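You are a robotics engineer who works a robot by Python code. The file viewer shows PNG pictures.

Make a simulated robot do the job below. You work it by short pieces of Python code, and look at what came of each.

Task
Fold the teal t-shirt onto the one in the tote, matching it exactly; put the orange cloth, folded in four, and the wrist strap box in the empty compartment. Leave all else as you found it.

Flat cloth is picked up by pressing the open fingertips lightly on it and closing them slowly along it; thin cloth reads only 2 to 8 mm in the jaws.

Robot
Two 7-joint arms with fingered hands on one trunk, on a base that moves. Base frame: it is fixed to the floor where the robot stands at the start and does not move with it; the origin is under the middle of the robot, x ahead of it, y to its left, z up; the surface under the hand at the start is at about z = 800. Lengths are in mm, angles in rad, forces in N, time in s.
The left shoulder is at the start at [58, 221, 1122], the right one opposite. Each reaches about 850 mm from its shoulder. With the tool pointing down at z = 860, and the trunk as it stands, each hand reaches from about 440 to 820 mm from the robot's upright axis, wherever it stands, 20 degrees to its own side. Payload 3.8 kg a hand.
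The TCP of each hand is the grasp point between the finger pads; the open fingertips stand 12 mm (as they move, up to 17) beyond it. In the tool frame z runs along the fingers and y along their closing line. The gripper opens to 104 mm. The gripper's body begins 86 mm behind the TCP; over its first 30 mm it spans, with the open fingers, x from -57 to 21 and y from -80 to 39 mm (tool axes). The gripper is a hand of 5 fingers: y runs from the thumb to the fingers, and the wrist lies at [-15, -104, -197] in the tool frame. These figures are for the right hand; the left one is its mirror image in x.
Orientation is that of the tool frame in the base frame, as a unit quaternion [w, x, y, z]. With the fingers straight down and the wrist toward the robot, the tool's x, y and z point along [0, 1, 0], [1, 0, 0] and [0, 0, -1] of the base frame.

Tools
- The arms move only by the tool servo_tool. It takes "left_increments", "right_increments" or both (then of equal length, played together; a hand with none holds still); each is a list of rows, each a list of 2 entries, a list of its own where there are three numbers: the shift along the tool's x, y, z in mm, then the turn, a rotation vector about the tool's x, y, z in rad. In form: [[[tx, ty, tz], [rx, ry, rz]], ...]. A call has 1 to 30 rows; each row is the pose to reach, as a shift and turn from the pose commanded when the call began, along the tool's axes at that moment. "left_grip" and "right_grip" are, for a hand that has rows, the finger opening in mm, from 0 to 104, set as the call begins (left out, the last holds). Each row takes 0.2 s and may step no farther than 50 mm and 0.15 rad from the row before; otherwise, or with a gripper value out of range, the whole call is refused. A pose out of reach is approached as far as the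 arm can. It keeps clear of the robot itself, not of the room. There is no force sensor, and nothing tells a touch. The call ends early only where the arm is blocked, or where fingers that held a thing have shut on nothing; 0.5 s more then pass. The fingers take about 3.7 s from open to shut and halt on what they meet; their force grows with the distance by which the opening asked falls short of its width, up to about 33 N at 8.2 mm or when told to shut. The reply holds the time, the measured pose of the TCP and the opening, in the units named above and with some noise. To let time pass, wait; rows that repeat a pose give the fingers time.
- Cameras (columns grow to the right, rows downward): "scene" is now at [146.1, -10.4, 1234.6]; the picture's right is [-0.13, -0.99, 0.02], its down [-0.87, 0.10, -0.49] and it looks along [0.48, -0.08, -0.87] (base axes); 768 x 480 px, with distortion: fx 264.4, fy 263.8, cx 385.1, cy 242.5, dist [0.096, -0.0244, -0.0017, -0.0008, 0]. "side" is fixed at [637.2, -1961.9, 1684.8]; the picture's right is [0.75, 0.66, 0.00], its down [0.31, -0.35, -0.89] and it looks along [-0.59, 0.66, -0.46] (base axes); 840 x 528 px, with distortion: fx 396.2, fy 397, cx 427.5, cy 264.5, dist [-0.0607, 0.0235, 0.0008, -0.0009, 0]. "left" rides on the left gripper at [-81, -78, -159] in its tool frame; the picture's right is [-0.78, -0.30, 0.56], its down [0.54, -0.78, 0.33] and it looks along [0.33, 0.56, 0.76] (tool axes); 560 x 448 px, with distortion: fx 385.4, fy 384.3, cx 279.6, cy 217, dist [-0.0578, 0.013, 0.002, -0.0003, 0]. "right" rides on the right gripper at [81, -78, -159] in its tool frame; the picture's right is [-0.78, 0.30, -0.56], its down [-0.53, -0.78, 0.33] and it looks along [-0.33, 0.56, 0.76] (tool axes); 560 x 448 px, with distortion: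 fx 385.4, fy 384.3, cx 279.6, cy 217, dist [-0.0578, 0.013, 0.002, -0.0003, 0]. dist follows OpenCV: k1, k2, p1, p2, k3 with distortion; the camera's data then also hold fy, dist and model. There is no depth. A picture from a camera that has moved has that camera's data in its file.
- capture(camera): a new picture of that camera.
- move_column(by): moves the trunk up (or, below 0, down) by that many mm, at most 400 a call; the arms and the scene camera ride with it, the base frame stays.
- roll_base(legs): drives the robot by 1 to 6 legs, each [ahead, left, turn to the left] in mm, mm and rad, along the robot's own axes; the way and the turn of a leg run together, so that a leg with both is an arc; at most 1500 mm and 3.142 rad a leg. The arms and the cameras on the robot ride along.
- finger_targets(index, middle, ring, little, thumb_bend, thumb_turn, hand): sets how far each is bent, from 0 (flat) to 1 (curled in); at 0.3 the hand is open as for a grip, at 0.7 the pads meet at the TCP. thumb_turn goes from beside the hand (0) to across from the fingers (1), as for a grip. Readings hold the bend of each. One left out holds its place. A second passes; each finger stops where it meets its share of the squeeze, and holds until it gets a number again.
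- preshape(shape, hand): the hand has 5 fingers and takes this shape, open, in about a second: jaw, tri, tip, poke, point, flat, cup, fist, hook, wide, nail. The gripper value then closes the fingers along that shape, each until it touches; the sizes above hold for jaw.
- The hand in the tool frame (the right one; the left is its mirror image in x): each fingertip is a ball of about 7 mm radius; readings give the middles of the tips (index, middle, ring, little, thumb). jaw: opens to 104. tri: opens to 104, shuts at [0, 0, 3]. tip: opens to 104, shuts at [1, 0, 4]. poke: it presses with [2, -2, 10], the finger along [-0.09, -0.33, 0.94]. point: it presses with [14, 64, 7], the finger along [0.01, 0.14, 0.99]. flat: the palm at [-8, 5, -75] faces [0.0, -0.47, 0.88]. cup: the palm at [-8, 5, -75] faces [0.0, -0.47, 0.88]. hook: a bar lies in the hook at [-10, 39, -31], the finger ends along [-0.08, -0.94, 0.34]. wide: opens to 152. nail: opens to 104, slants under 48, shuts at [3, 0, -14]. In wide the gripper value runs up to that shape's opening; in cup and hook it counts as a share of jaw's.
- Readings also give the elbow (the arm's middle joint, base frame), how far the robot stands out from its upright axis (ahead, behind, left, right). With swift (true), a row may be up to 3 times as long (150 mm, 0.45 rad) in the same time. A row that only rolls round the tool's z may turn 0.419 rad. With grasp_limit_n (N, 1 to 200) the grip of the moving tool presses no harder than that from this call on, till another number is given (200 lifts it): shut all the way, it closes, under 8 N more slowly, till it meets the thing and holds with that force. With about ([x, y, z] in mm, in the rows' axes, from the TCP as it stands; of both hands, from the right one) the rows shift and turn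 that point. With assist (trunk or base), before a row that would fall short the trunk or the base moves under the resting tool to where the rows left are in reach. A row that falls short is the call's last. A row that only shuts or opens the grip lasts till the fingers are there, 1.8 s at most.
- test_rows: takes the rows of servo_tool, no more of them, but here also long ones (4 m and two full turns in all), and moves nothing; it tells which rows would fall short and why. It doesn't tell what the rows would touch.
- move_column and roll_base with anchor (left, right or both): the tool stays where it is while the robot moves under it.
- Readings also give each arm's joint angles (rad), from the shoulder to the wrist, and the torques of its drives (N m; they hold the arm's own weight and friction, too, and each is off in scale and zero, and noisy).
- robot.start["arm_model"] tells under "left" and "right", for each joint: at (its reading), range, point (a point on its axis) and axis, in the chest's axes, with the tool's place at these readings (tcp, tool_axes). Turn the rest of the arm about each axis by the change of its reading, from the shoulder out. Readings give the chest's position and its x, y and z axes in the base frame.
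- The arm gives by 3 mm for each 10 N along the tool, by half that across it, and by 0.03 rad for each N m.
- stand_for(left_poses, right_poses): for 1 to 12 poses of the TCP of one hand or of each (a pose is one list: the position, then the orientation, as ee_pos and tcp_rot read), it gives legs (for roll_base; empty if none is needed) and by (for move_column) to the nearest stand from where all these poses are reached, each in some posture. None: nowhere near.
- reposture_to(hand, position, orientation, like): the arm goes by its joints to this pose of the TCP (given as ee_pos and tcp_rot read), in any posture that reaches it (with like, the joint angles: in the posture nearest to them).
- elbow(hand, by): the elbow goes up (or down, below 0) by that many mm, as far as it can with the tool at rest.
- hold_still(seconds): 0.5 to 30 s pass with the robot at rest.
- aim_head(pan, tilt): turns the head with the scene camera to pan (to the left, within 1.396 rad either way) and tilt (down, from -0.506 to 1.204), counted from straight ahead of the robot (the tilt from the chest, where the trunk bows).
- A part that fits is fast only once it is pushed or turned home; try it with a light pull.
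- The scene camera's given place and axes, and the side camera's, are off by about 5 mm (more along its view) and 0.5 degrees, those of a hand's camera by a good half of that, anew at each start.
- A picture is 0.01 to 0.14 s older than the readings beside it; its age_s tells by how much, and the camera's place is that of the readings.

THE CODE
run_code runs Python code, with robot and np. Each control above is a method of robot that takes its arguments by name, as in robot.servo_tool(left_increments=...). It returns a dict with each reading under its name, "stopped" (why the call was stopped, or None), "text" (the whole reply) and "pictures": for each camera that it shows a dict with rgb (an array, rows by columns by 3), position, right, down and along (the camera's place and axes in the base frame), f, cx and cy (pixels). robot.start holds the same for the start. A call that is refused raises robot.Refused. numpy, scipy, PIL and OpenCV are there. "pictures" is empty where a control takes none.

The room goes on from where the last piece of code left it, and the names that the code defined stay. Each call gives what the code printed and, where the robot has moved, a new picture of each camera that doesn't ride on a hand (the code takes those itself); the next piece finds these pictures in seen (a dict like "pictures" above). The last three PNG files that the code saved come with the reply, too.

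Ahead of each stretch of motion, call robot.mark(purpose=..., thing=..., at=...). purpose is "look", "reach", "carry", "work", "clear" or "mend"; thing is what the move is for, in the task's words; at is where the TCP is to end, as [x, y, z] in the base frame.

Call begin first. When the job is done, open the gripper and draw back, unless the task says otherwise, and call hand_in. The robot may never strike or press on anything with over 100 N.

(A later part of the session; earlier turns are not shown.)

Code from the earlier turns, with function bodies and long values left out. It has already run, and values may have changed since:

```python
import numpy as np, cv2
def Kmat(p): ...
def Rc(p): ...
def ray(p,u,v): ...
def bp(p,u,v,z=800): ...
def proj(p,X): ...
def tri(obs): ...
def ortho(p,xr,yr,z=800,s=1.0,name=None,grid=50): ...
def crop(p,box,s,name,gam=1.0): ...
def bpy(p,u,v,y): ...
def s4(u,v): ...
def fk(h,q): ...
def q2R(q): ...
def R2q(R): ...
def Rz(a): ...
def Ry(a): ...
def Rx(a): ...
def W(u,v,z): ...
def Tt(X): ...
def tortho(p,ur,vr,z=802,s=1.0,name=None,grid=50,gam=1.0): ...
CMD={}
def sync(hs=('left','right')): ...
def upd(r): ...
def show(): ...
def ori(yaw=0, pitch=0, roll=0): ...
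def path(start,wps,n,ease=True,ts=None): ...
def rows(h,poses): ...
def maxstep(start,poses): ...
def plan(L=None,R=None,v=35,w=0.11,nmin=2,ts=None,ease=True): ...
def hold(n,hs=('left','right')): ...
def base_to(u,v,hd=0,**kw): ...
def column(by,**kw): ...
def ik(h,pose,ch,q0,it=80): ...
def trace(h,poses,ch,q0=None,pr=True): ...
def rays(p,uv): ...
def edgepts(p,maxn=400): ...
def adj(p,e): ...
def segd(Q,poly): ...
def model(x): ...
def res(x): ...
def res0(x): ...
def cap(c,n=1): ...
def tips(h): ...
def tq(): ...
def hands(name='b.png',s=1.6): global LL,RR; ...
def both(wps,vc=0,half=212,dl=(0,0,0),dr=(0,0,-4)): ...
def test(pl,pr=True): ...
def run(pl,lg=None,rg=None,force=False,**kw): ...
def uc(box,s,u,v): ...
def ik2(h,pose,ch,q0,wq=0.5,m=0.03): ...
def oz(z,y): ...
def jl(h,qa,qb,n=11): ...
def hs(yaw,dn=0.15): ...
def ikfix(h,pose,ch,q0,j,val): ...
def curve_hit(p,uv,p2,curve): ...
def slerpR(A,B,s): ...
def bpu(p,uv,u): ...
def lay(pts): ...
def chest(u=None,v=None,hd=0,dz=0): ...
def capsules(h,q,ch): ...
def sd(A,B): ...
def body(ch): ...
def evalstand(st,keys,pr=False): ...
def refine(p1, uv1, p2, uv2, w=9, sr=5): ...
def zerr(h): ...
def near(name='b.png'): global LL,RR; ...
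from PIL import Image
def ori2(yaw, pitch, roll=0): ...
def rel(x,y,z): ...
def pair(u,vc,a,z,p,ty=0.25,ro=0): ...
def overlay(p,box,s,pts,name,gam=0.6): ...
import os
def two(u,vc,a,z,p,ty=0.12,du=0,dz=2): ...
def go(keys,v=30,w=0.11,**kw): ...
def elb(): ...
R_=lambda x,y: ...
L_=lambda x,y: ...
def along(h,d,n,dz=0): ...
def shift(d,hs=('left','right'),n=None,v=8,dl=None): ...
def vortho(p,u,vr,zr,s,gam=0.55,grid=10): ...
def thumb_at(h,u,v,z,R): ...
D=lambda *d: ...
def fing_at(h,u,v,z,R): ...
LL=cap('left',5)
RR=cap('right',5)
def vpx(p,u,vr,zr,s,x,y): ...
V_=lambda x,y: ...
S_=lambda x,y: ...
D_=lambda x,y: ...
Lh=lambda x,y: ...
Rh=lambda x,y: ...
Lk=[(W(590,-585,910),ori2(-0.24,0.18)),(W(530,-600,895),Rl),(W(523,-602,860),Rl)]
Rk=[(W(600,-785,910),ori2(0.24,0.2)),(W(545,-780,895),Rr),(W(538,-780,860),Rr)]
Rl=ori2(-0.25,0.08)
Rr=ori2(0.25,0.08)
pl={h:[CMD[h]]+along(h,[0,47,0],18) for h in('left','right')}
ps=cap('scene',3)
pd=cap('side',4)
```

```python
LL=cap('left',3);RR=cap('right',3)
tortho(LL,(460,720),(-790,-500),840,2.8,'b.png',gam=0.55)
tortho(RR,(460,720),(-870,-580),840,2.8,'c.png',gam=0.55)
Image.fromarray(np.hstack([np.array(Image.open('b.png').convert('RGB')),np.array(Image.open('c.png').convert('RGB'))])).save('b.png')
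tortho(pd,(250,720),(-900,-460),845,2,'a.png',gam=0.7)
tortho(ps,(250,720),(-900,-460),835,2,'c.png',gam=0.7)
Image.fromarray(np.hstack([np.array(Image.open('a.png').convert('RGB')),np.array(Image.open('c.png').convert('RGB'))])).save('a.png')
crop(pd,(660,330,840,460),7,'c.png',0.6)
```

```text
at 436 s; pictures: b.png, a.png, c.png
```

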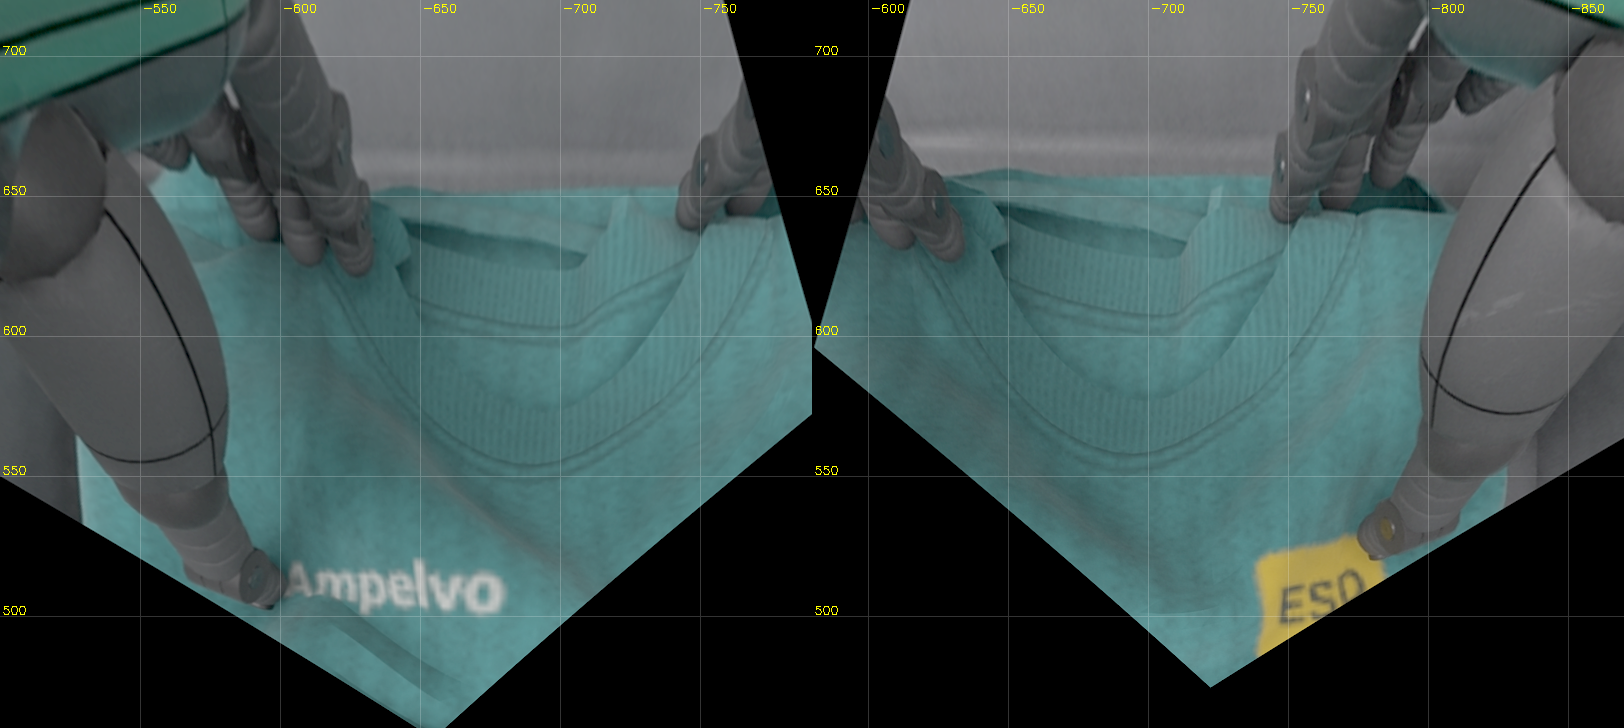

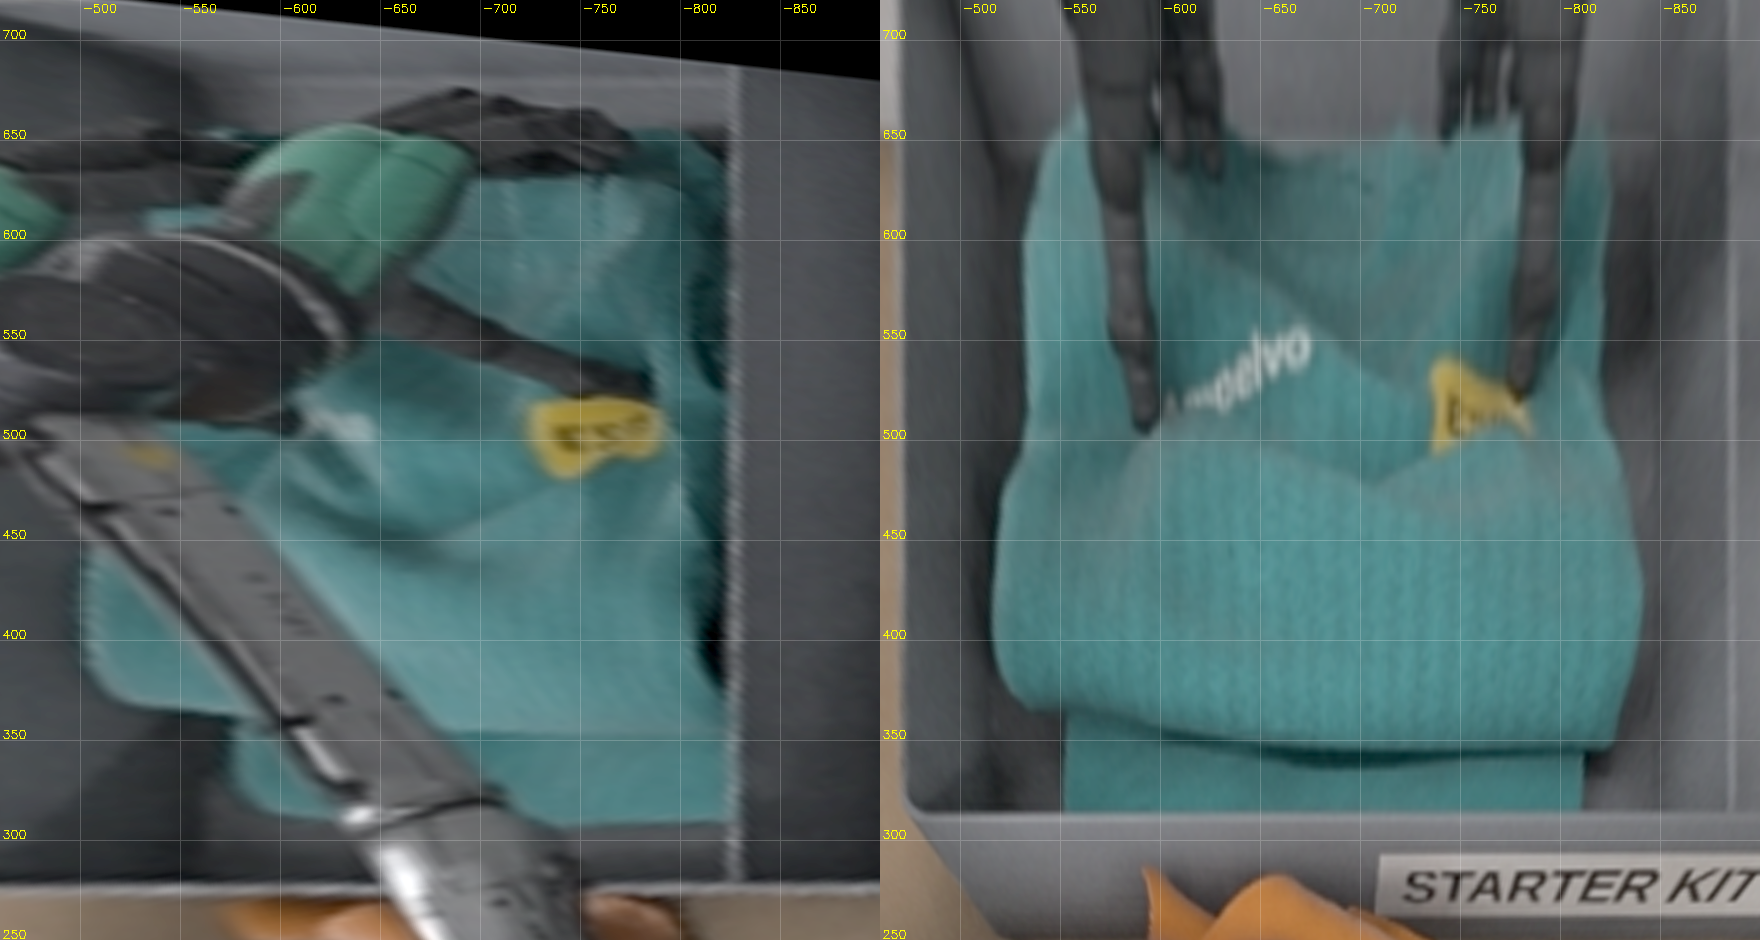

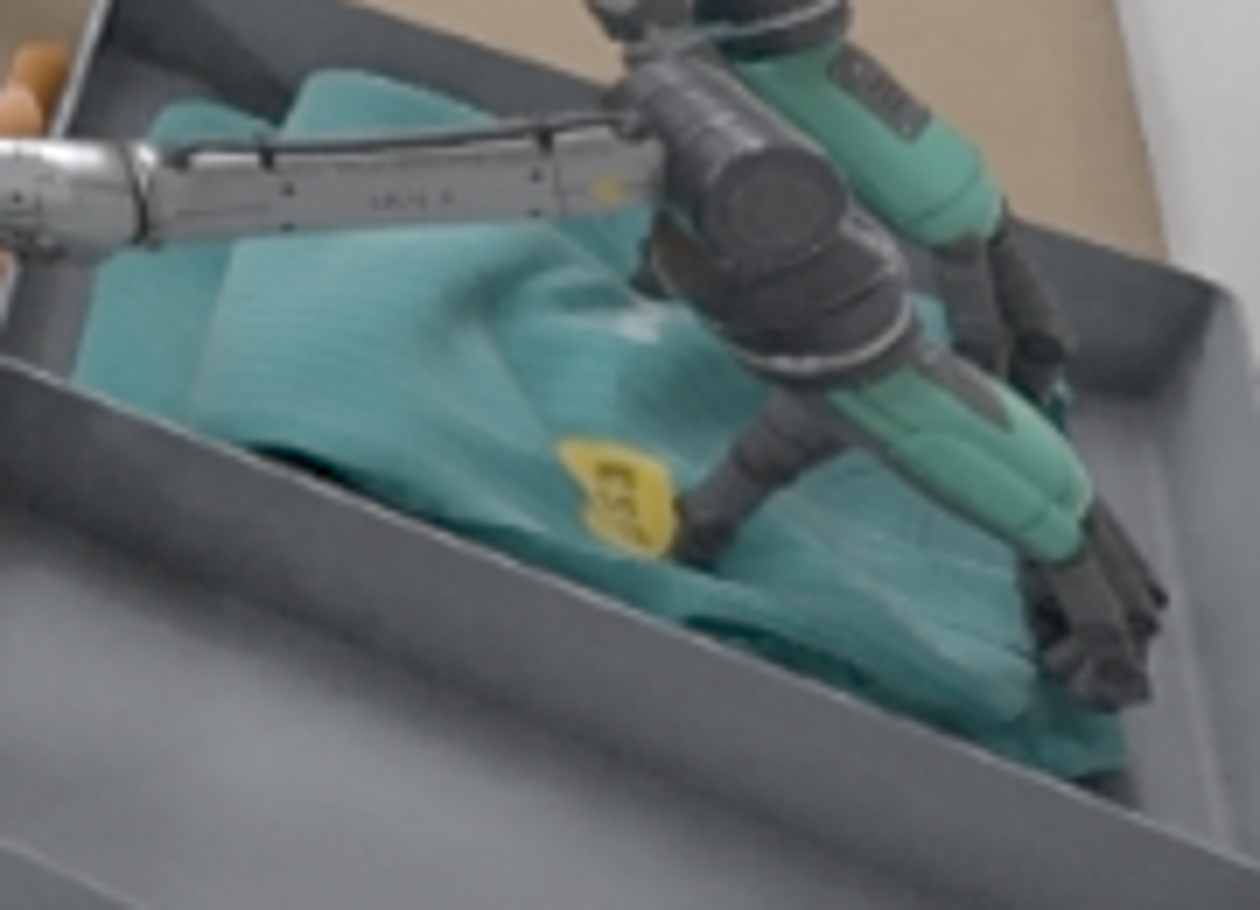

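```python
show()
```

```text
left T [ 567.8 -611.8  848.1] err [-0.6  1.8 -0.7] rot err 0.012 open 91.4 q [ 1.69  0.23 -1.04  0.91  0.88 -1.14  0.33]
right T [ 582.5 -767.6  845.9] err [-0.9  0.9 -0.4] rot err 0.008 open 92.5 q [ 1.71  0.22 -1.04  0.82  0.93 -1.09  0.27]
base [-208.6 -685. ] 0.002 t 425.7 trunk [-107.0, 349.0]
at 436 s; pictures: none, as the robot has not moved
```

```python
S=cap('scene',4); SD=cap('side',4)
Image.fromarray(S['rgb']).resize((1536,960),Image.BICUBIC).save('a.png')
hands('b.png')
tortho(S,(200,750),(-950,-450),z=845,s=1.8,name='c.png',gam=0.7)
print(Tt(S['position']))
print(tips('left'),tips('right'))
```

```text
[  15.32077589 -686.95637832 1147.78431493]
[[ 622.9 -631.7  848.9]
 [ 628.1 -615.1  847.8]
 [ 632.  -600.6  852.3]
 [ 631.3 -583.7  870.9]
 [ 511.1 -597.8  843.3]] [[ 637.9 -746.5  847.2]
 [ 642.2 -763.3  846.9]
 [ 647.3 -779.4  850.4]
 [ 647.5 -795.1  869. ]
 [ 525.8 -782.4  840.5]]
at 443 s; pictures: a.png, b.png, c.png
```

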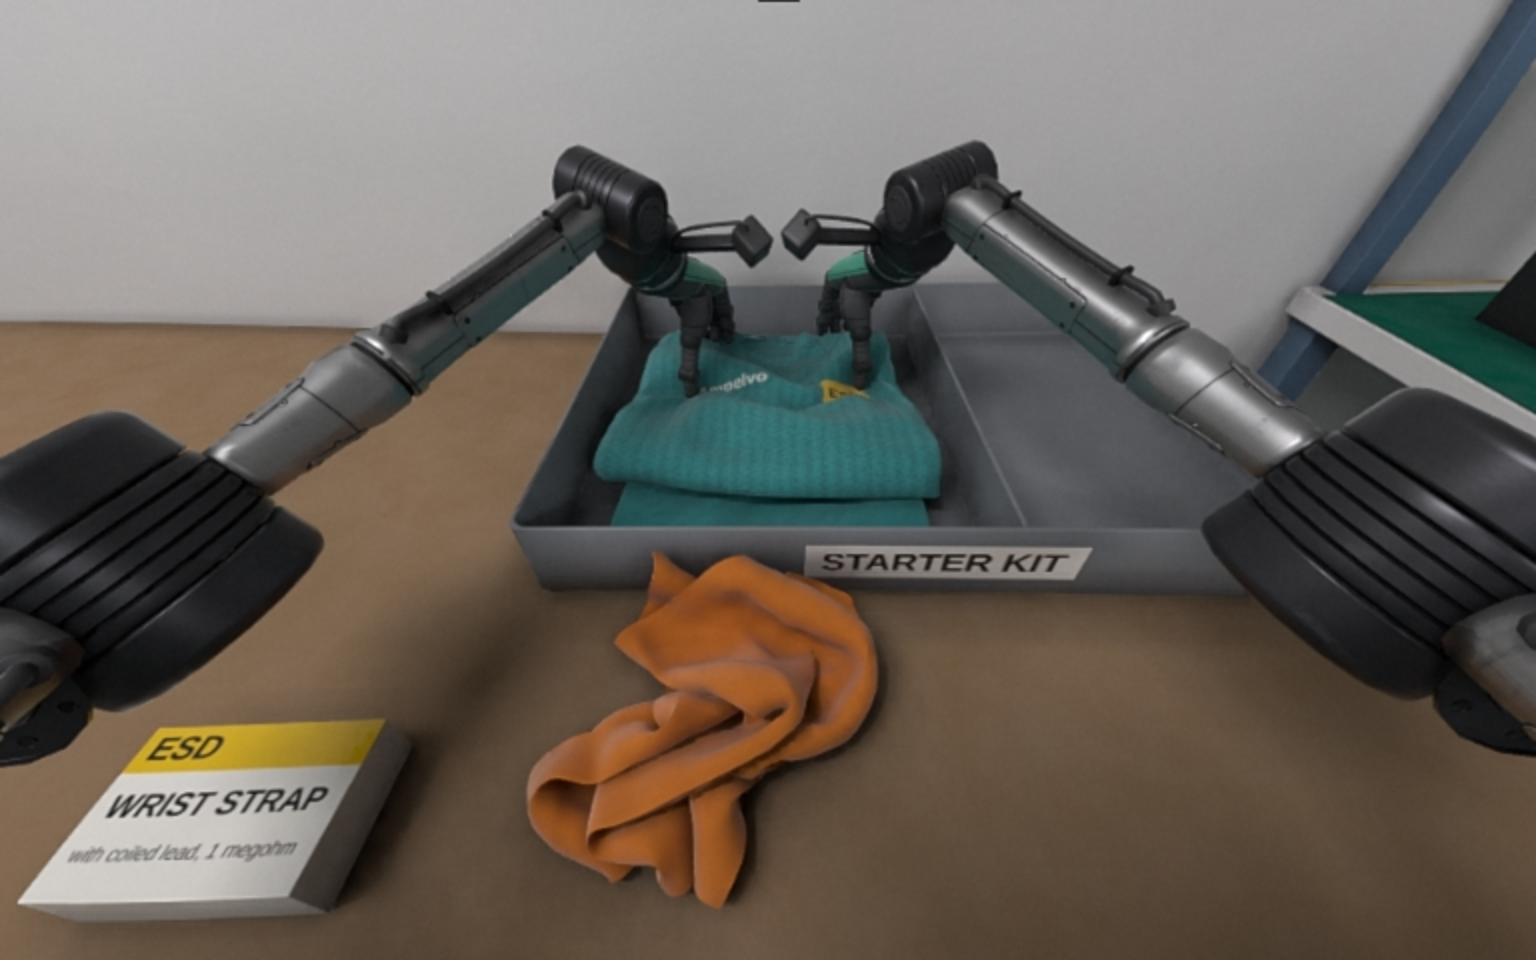

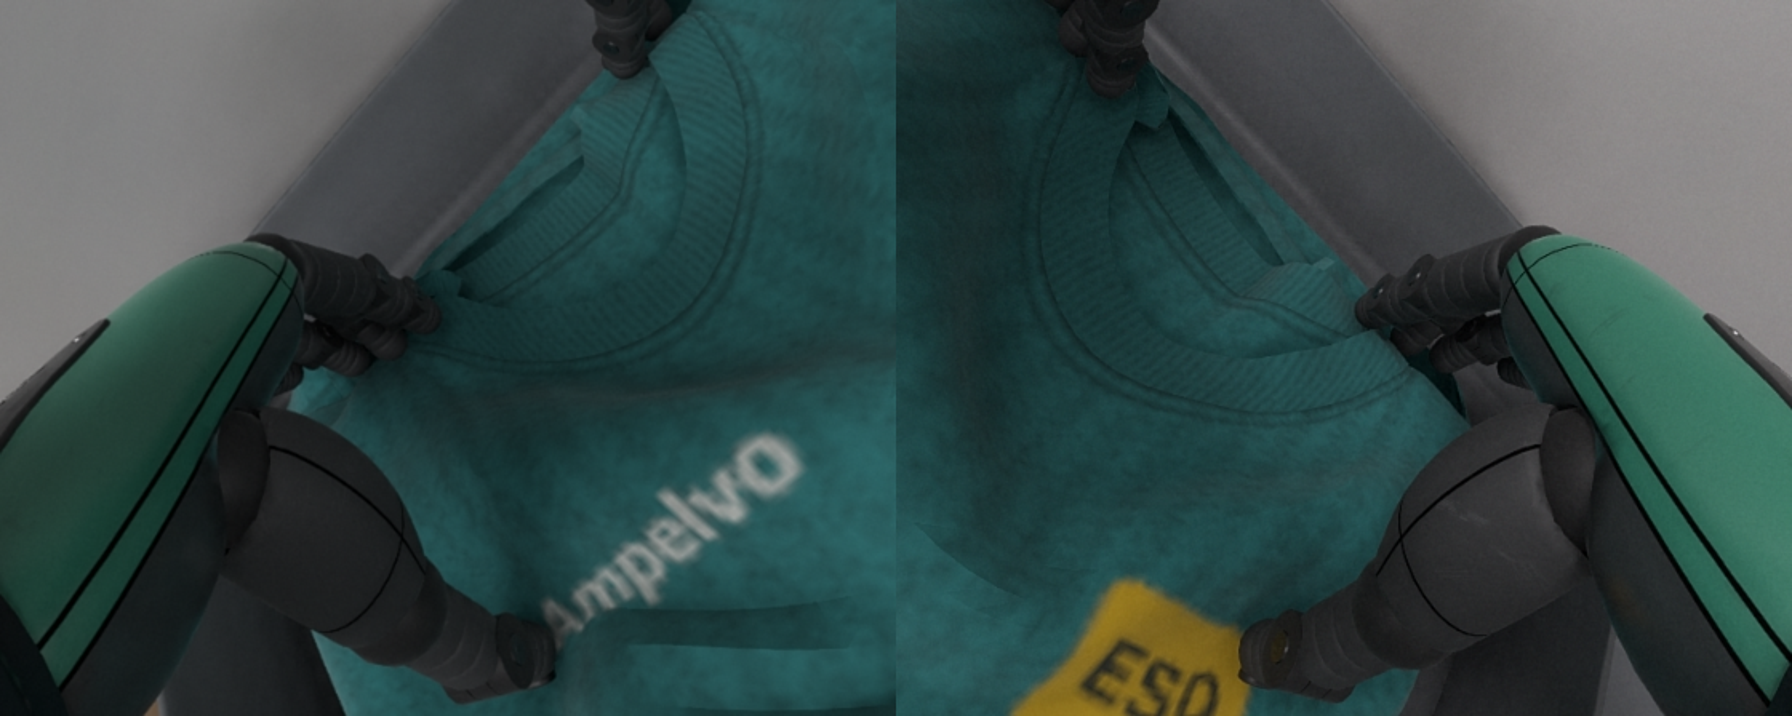

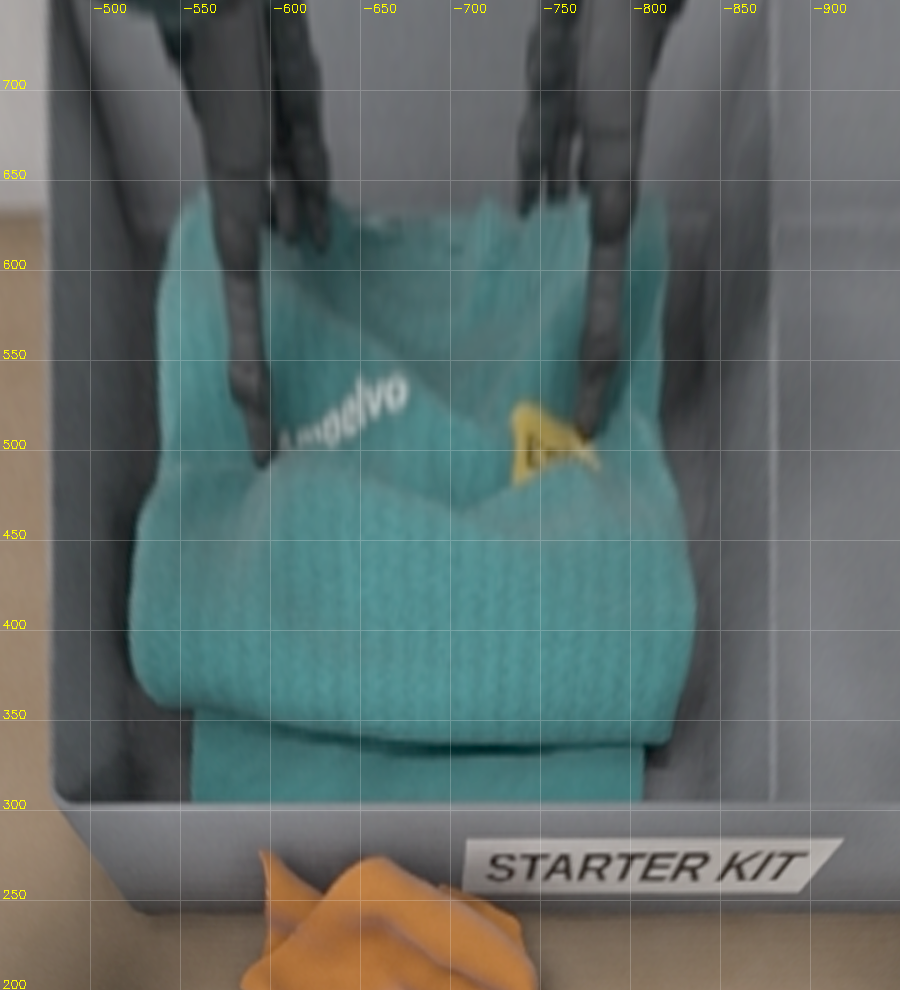

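```python
robot.mark(purpose="mend",thing="teal t-shirt",at=[float(x) for x in W(356,-682,847)])
S0=S; LL0,RR0=LL,RR
r=column(60); show(); elb()
PL=(W(364,-584,895),ori2(-0.2,0.08)); PR=(W(349,-780,895),ori2(0.2,0.08))
pl=plan(L=[PL],R=[PR],v=32)
print(len(pl['left'])); r=run(pl,lg=44,rg=44); show(); elb()
S=cap('scene',3); crop(S,(200,60,600,360),4,'a.png',0.75); hands('b.png')
print(tips('left'),tips('right'))
```

```text
left T [ 567.9 -612.1  904.6] err [0. 0. 0.] rot err 0.0 open 100.6 q [ 1.52  0.01 -0.58  0.64  0.52 -1.12  0.1 ]
right T [ 582.2 -768.2  901.7] err [0. 0. 0.] rot err 0.0 open 96.2 q [ 1.61 -0.03 -0.56  0.42  0.55 -1.03  0.  ]
base [-208.6 -685. ] 0.002 t 444.5 trunk [-167.0, 289.0]
elbows [ 148. -476. 1029.] [ 151. -880. 1056.]
10
left T [ 365.4 -584.   895.9] err [1.4 0.  0.9] rot err 0.005 open 44.0 q [ 0.98  0.47 -0.6   1.94  0.51 -1.6   0.54]
right T [ 349.8 -778.9  896.3] err [0.8 1.1 1.3] rot err 0.008 open 44.0 q [ 0.94  0.47 -0.59  2.01  0.48 -1.64  0.57]
base [-208.6 -685. ] 0.002 t 447.6 trunk [-167.0, 289.0]
elbows [  61. -346.  904.] [   56. -1021.   897.]
[[ 393.1 -595.7  894.4]
 [ 395.8 -579.3  894.7]
 [ 399.9 -563.3  898.5]
 [ 403.5 -547.8  910.5]
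 [ 335.8 -577.6  889.5]] [[ 377.4 -767.2  894.5]
 [ 380.7 -783.5  895.2]
 [ 384.5 -799.9  898.6]
 [ 388.6 -814.3  910.3]
 [ 320.1 -785.7  890.9]]
at 448 s; pictures: scene, side, a.png, b.png
```

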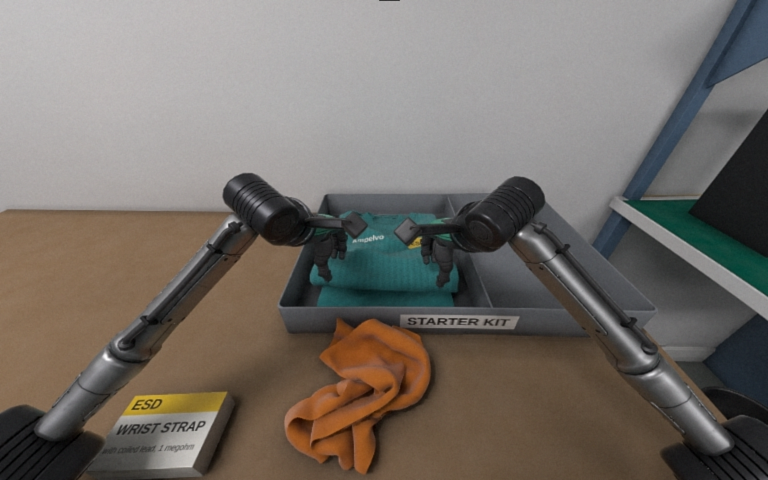

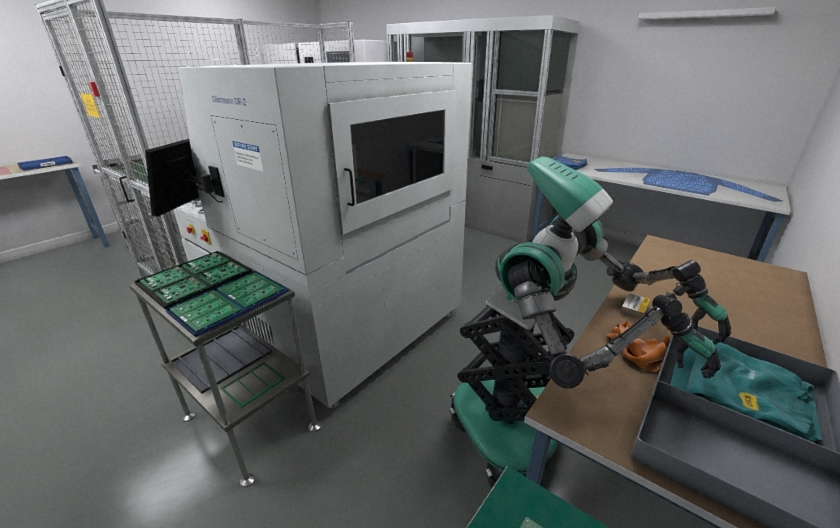

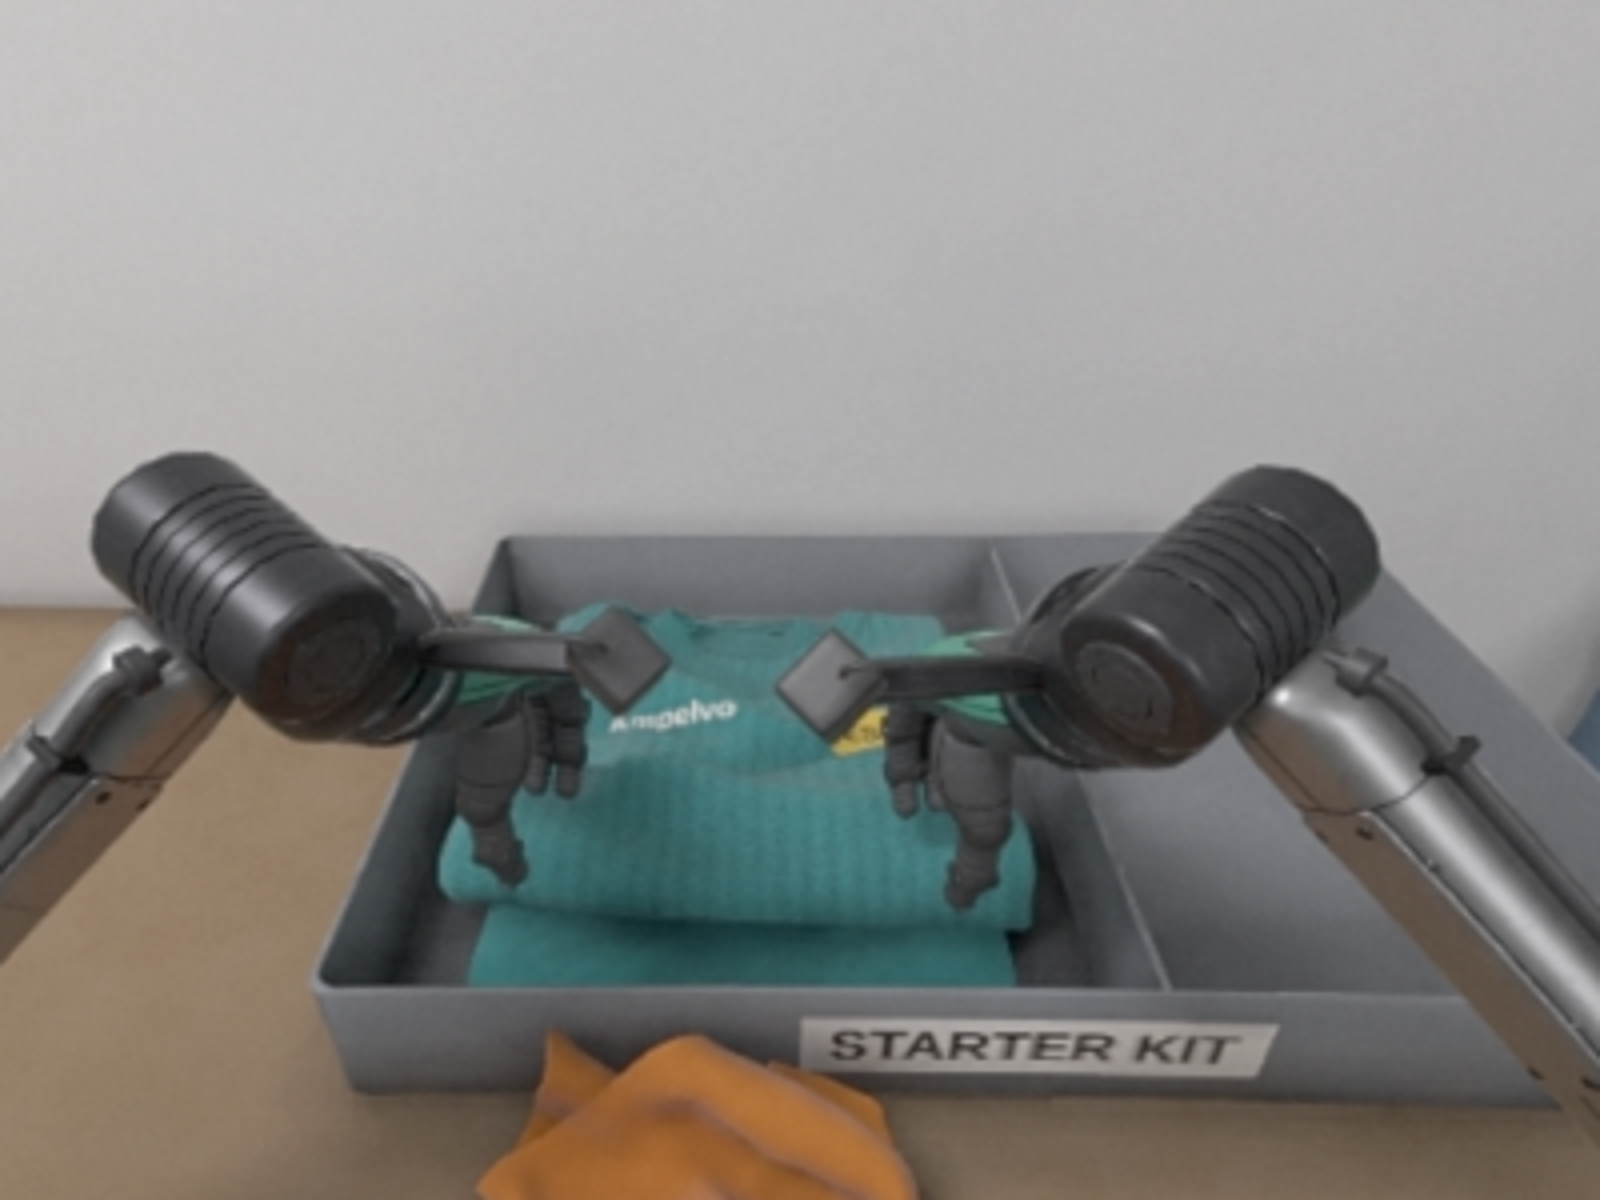

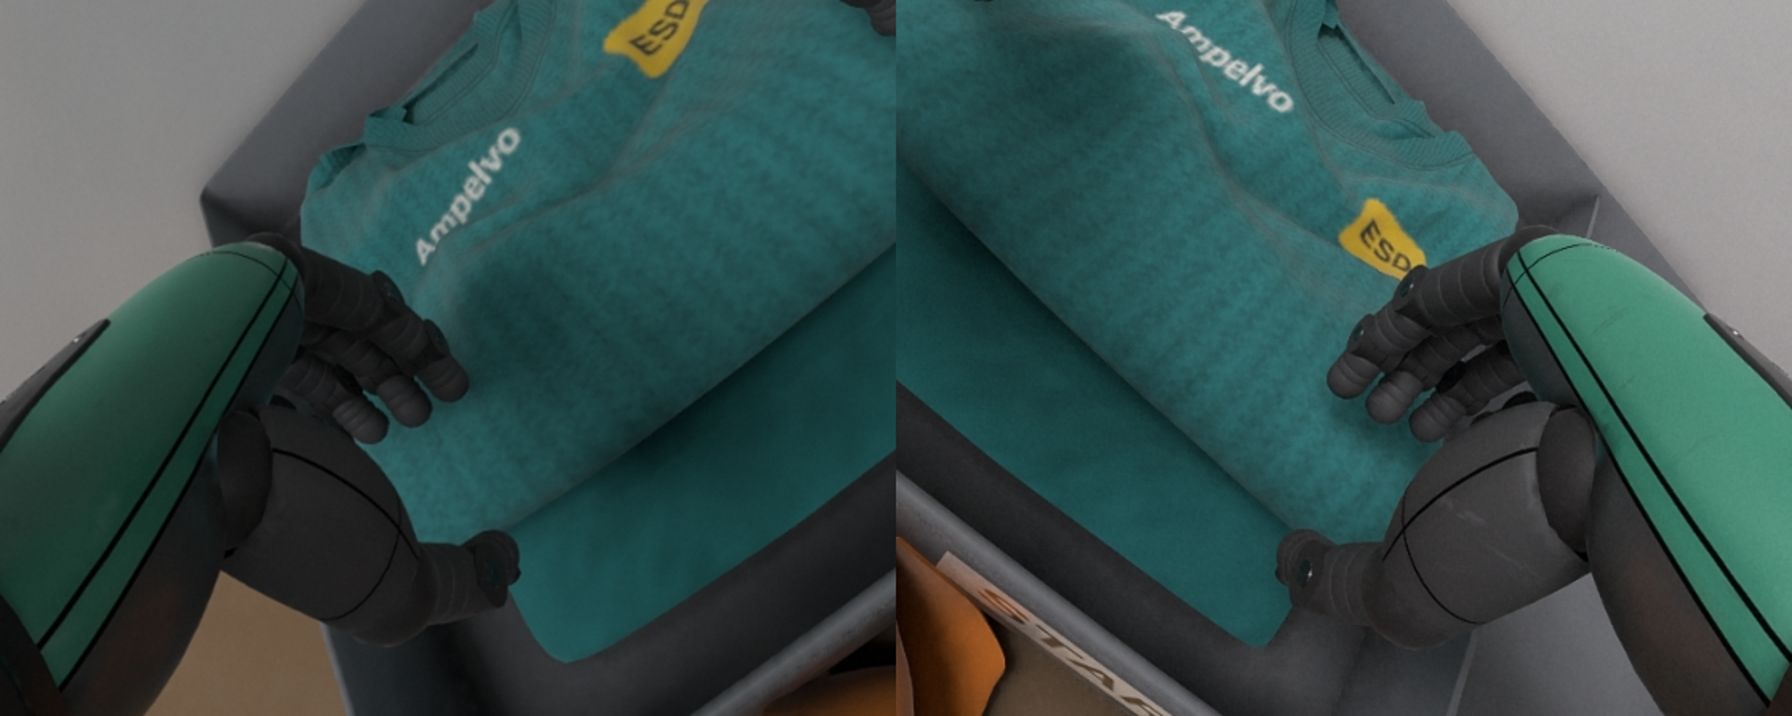

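```python
for h in ('left','right'):
    r=robot.elbow(hand=h,by=110); upd(r)
show(); elb()
hands('b.png')
a=tortho(LL,(260,700),(-880,-490),z=846,s=1.8,gam=0.6); b=tortho(RR,(260,700),(-880,-490),z=846,s=1.8,gam=0.6)
Image.fromarray(np.hstack([a,b])).save('a.png')
print(Tt(LL['position']),Tt(RR['position']))
```

```text
left T [ 364.7 -584.2  895.9] err [ 0.7 -0.2  0.9] rot err 0.006 open 44.0 q [ 1.44  0.78 -1.17  1.94  0.84 -1.33  0.89]
right T [ 350.9 -779.5  896.7] err [1.9 0.5 1.7] rot err 0.003 open 44.0 q [ 1.41  0.8  -1.14  2.    0.82 -1.36  0.92]
base [-208.7 -685. ] 0.002 t 450.2 trunk [-167.0, 289.0]
elbows [  75. -275. 1016.] [   72. -1095.  1011.]
[ 258.19014341 -644.05396507 1048.1880709 ] [ 247.36739904 -718.73380104 1047.51584691]
at 450 s; pictures: scene, side, b.png, a.png
```

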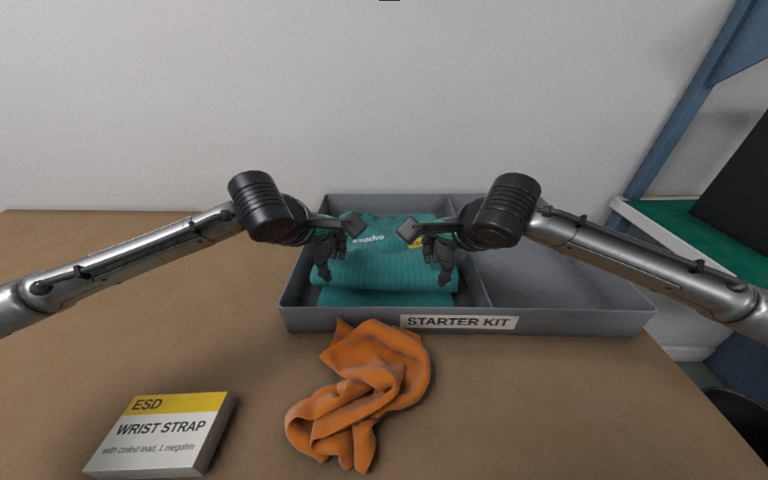

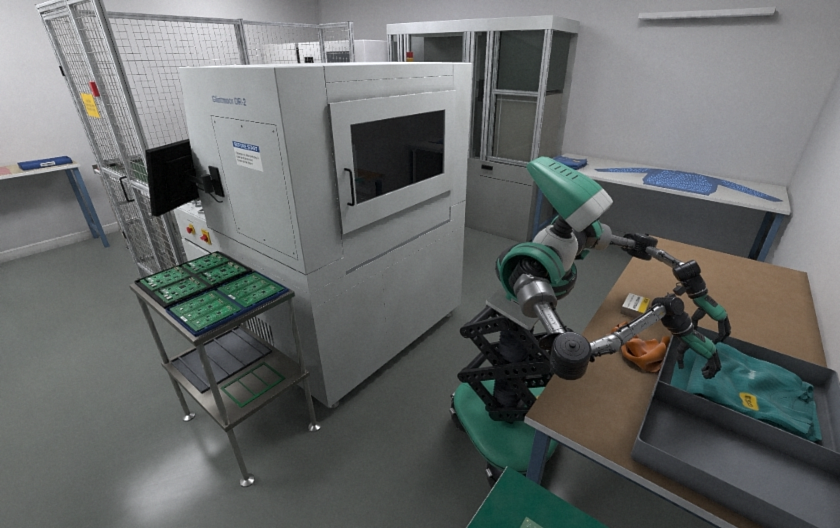

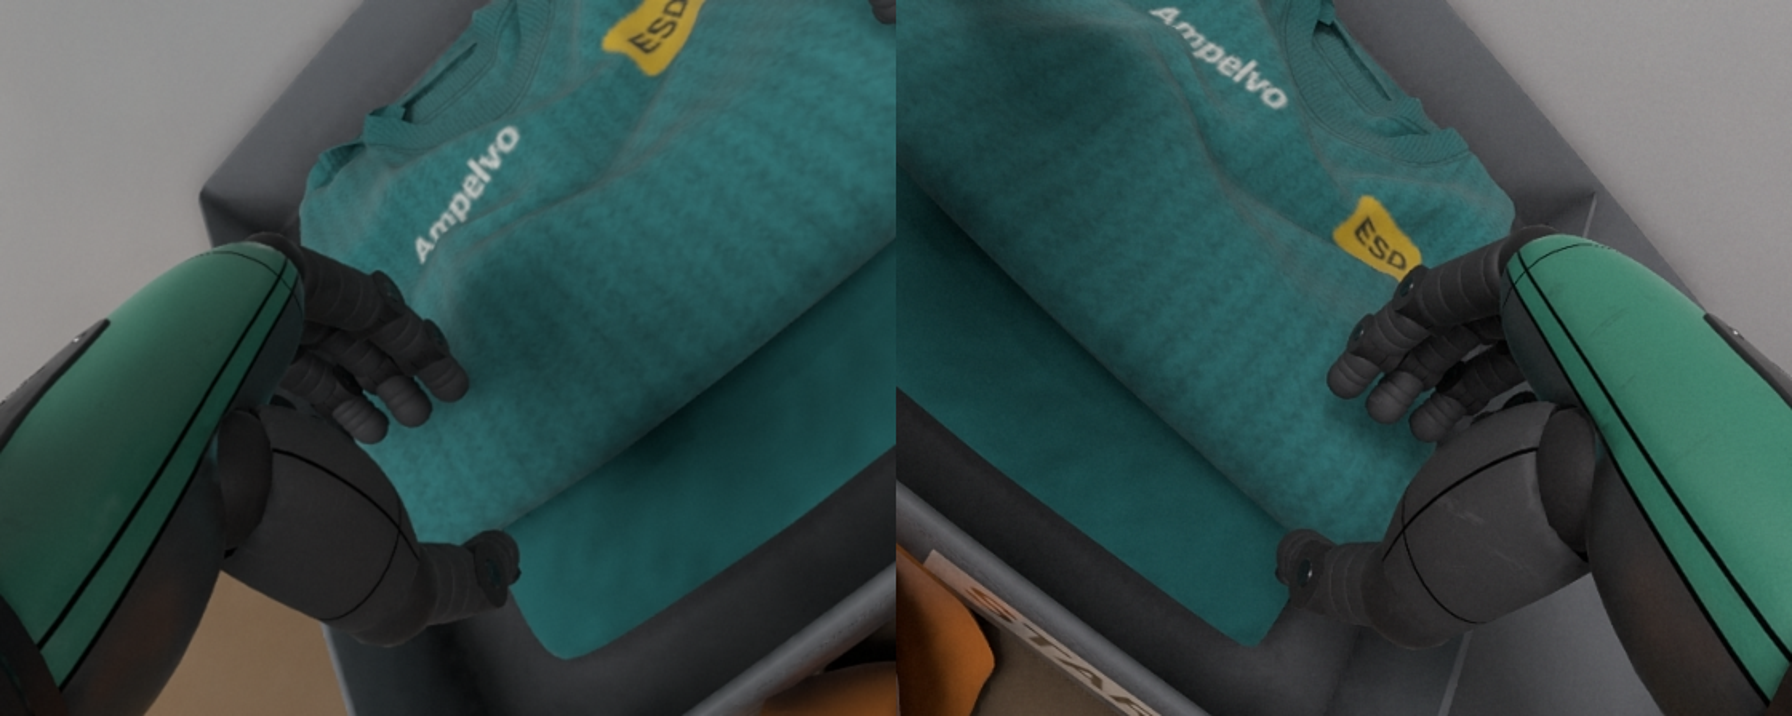

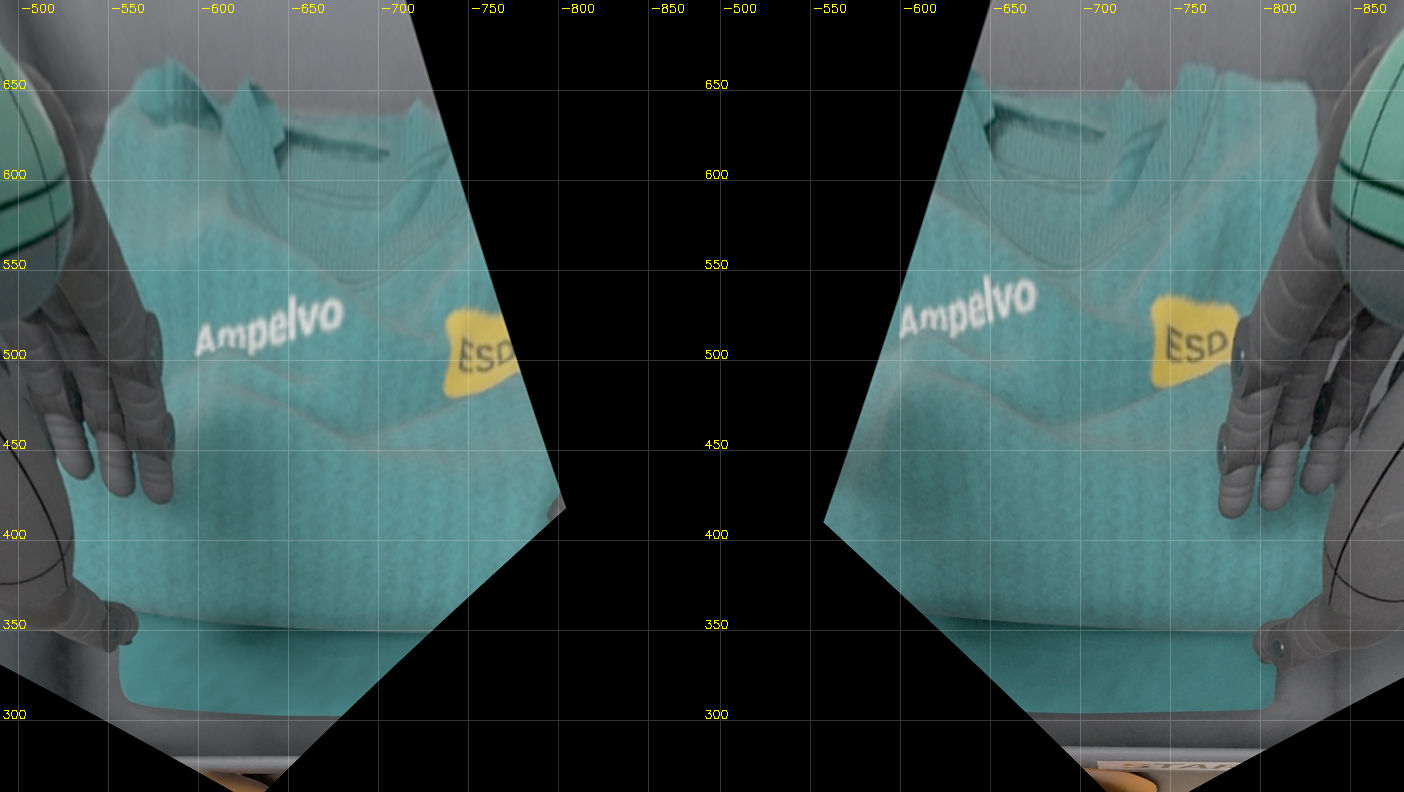

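```python
pl=plan(L=[(W(364,-584,846),ori2(-0.2,0.1))],R=[(W(353,-780,844),ori2(0.2,0.1))],v=16)
r=run(pl); show(); elb(); print(tips('left'),tips('right'))
near('b.png')
S=cap('scene',3); crop(S,(250,160,530,350),5,'a.png',0.75)
```

```text
left T [ 365.1 -583.9  849.2] err [1.1 0.1 3.2] rot err 0.01 open 44.4 q [ 1.35  0.79 -1.21  1.95  0.71 -1.24  0.93]
right T [ 354.2 -778.3  847.7] err [1.2 1.7 3.7] rot err 0.007 open 44.0 q [ 1.31  0.8  -1.18  1.99  0.68 -1.26  0.95]
base [-208.7 -685. ] 0.002 t 451.5 trunk [-167.0, 289.0]
elbows [  66. -273.  996.] [   63. -1095.   990.]
[[ 392.8 -595.5  848.5]
 [ 395.5 -579.1  848.7]
 [ 399.5 -563.1  852.7]
 [ 402.7 -547.6  864.8]
 [ 335.7 -577.5  842.1]] [[ 381.7 -766.5  846.5]
 [ 385.2 -782.8  847.9]
 [ 388.9 -799.1  850.6]
 [ 392.8 -813.6  862.4]
 [ 324.6 -785.2  841.6]]
at 452 s; pictures: scene, side, b.png, a.png
```

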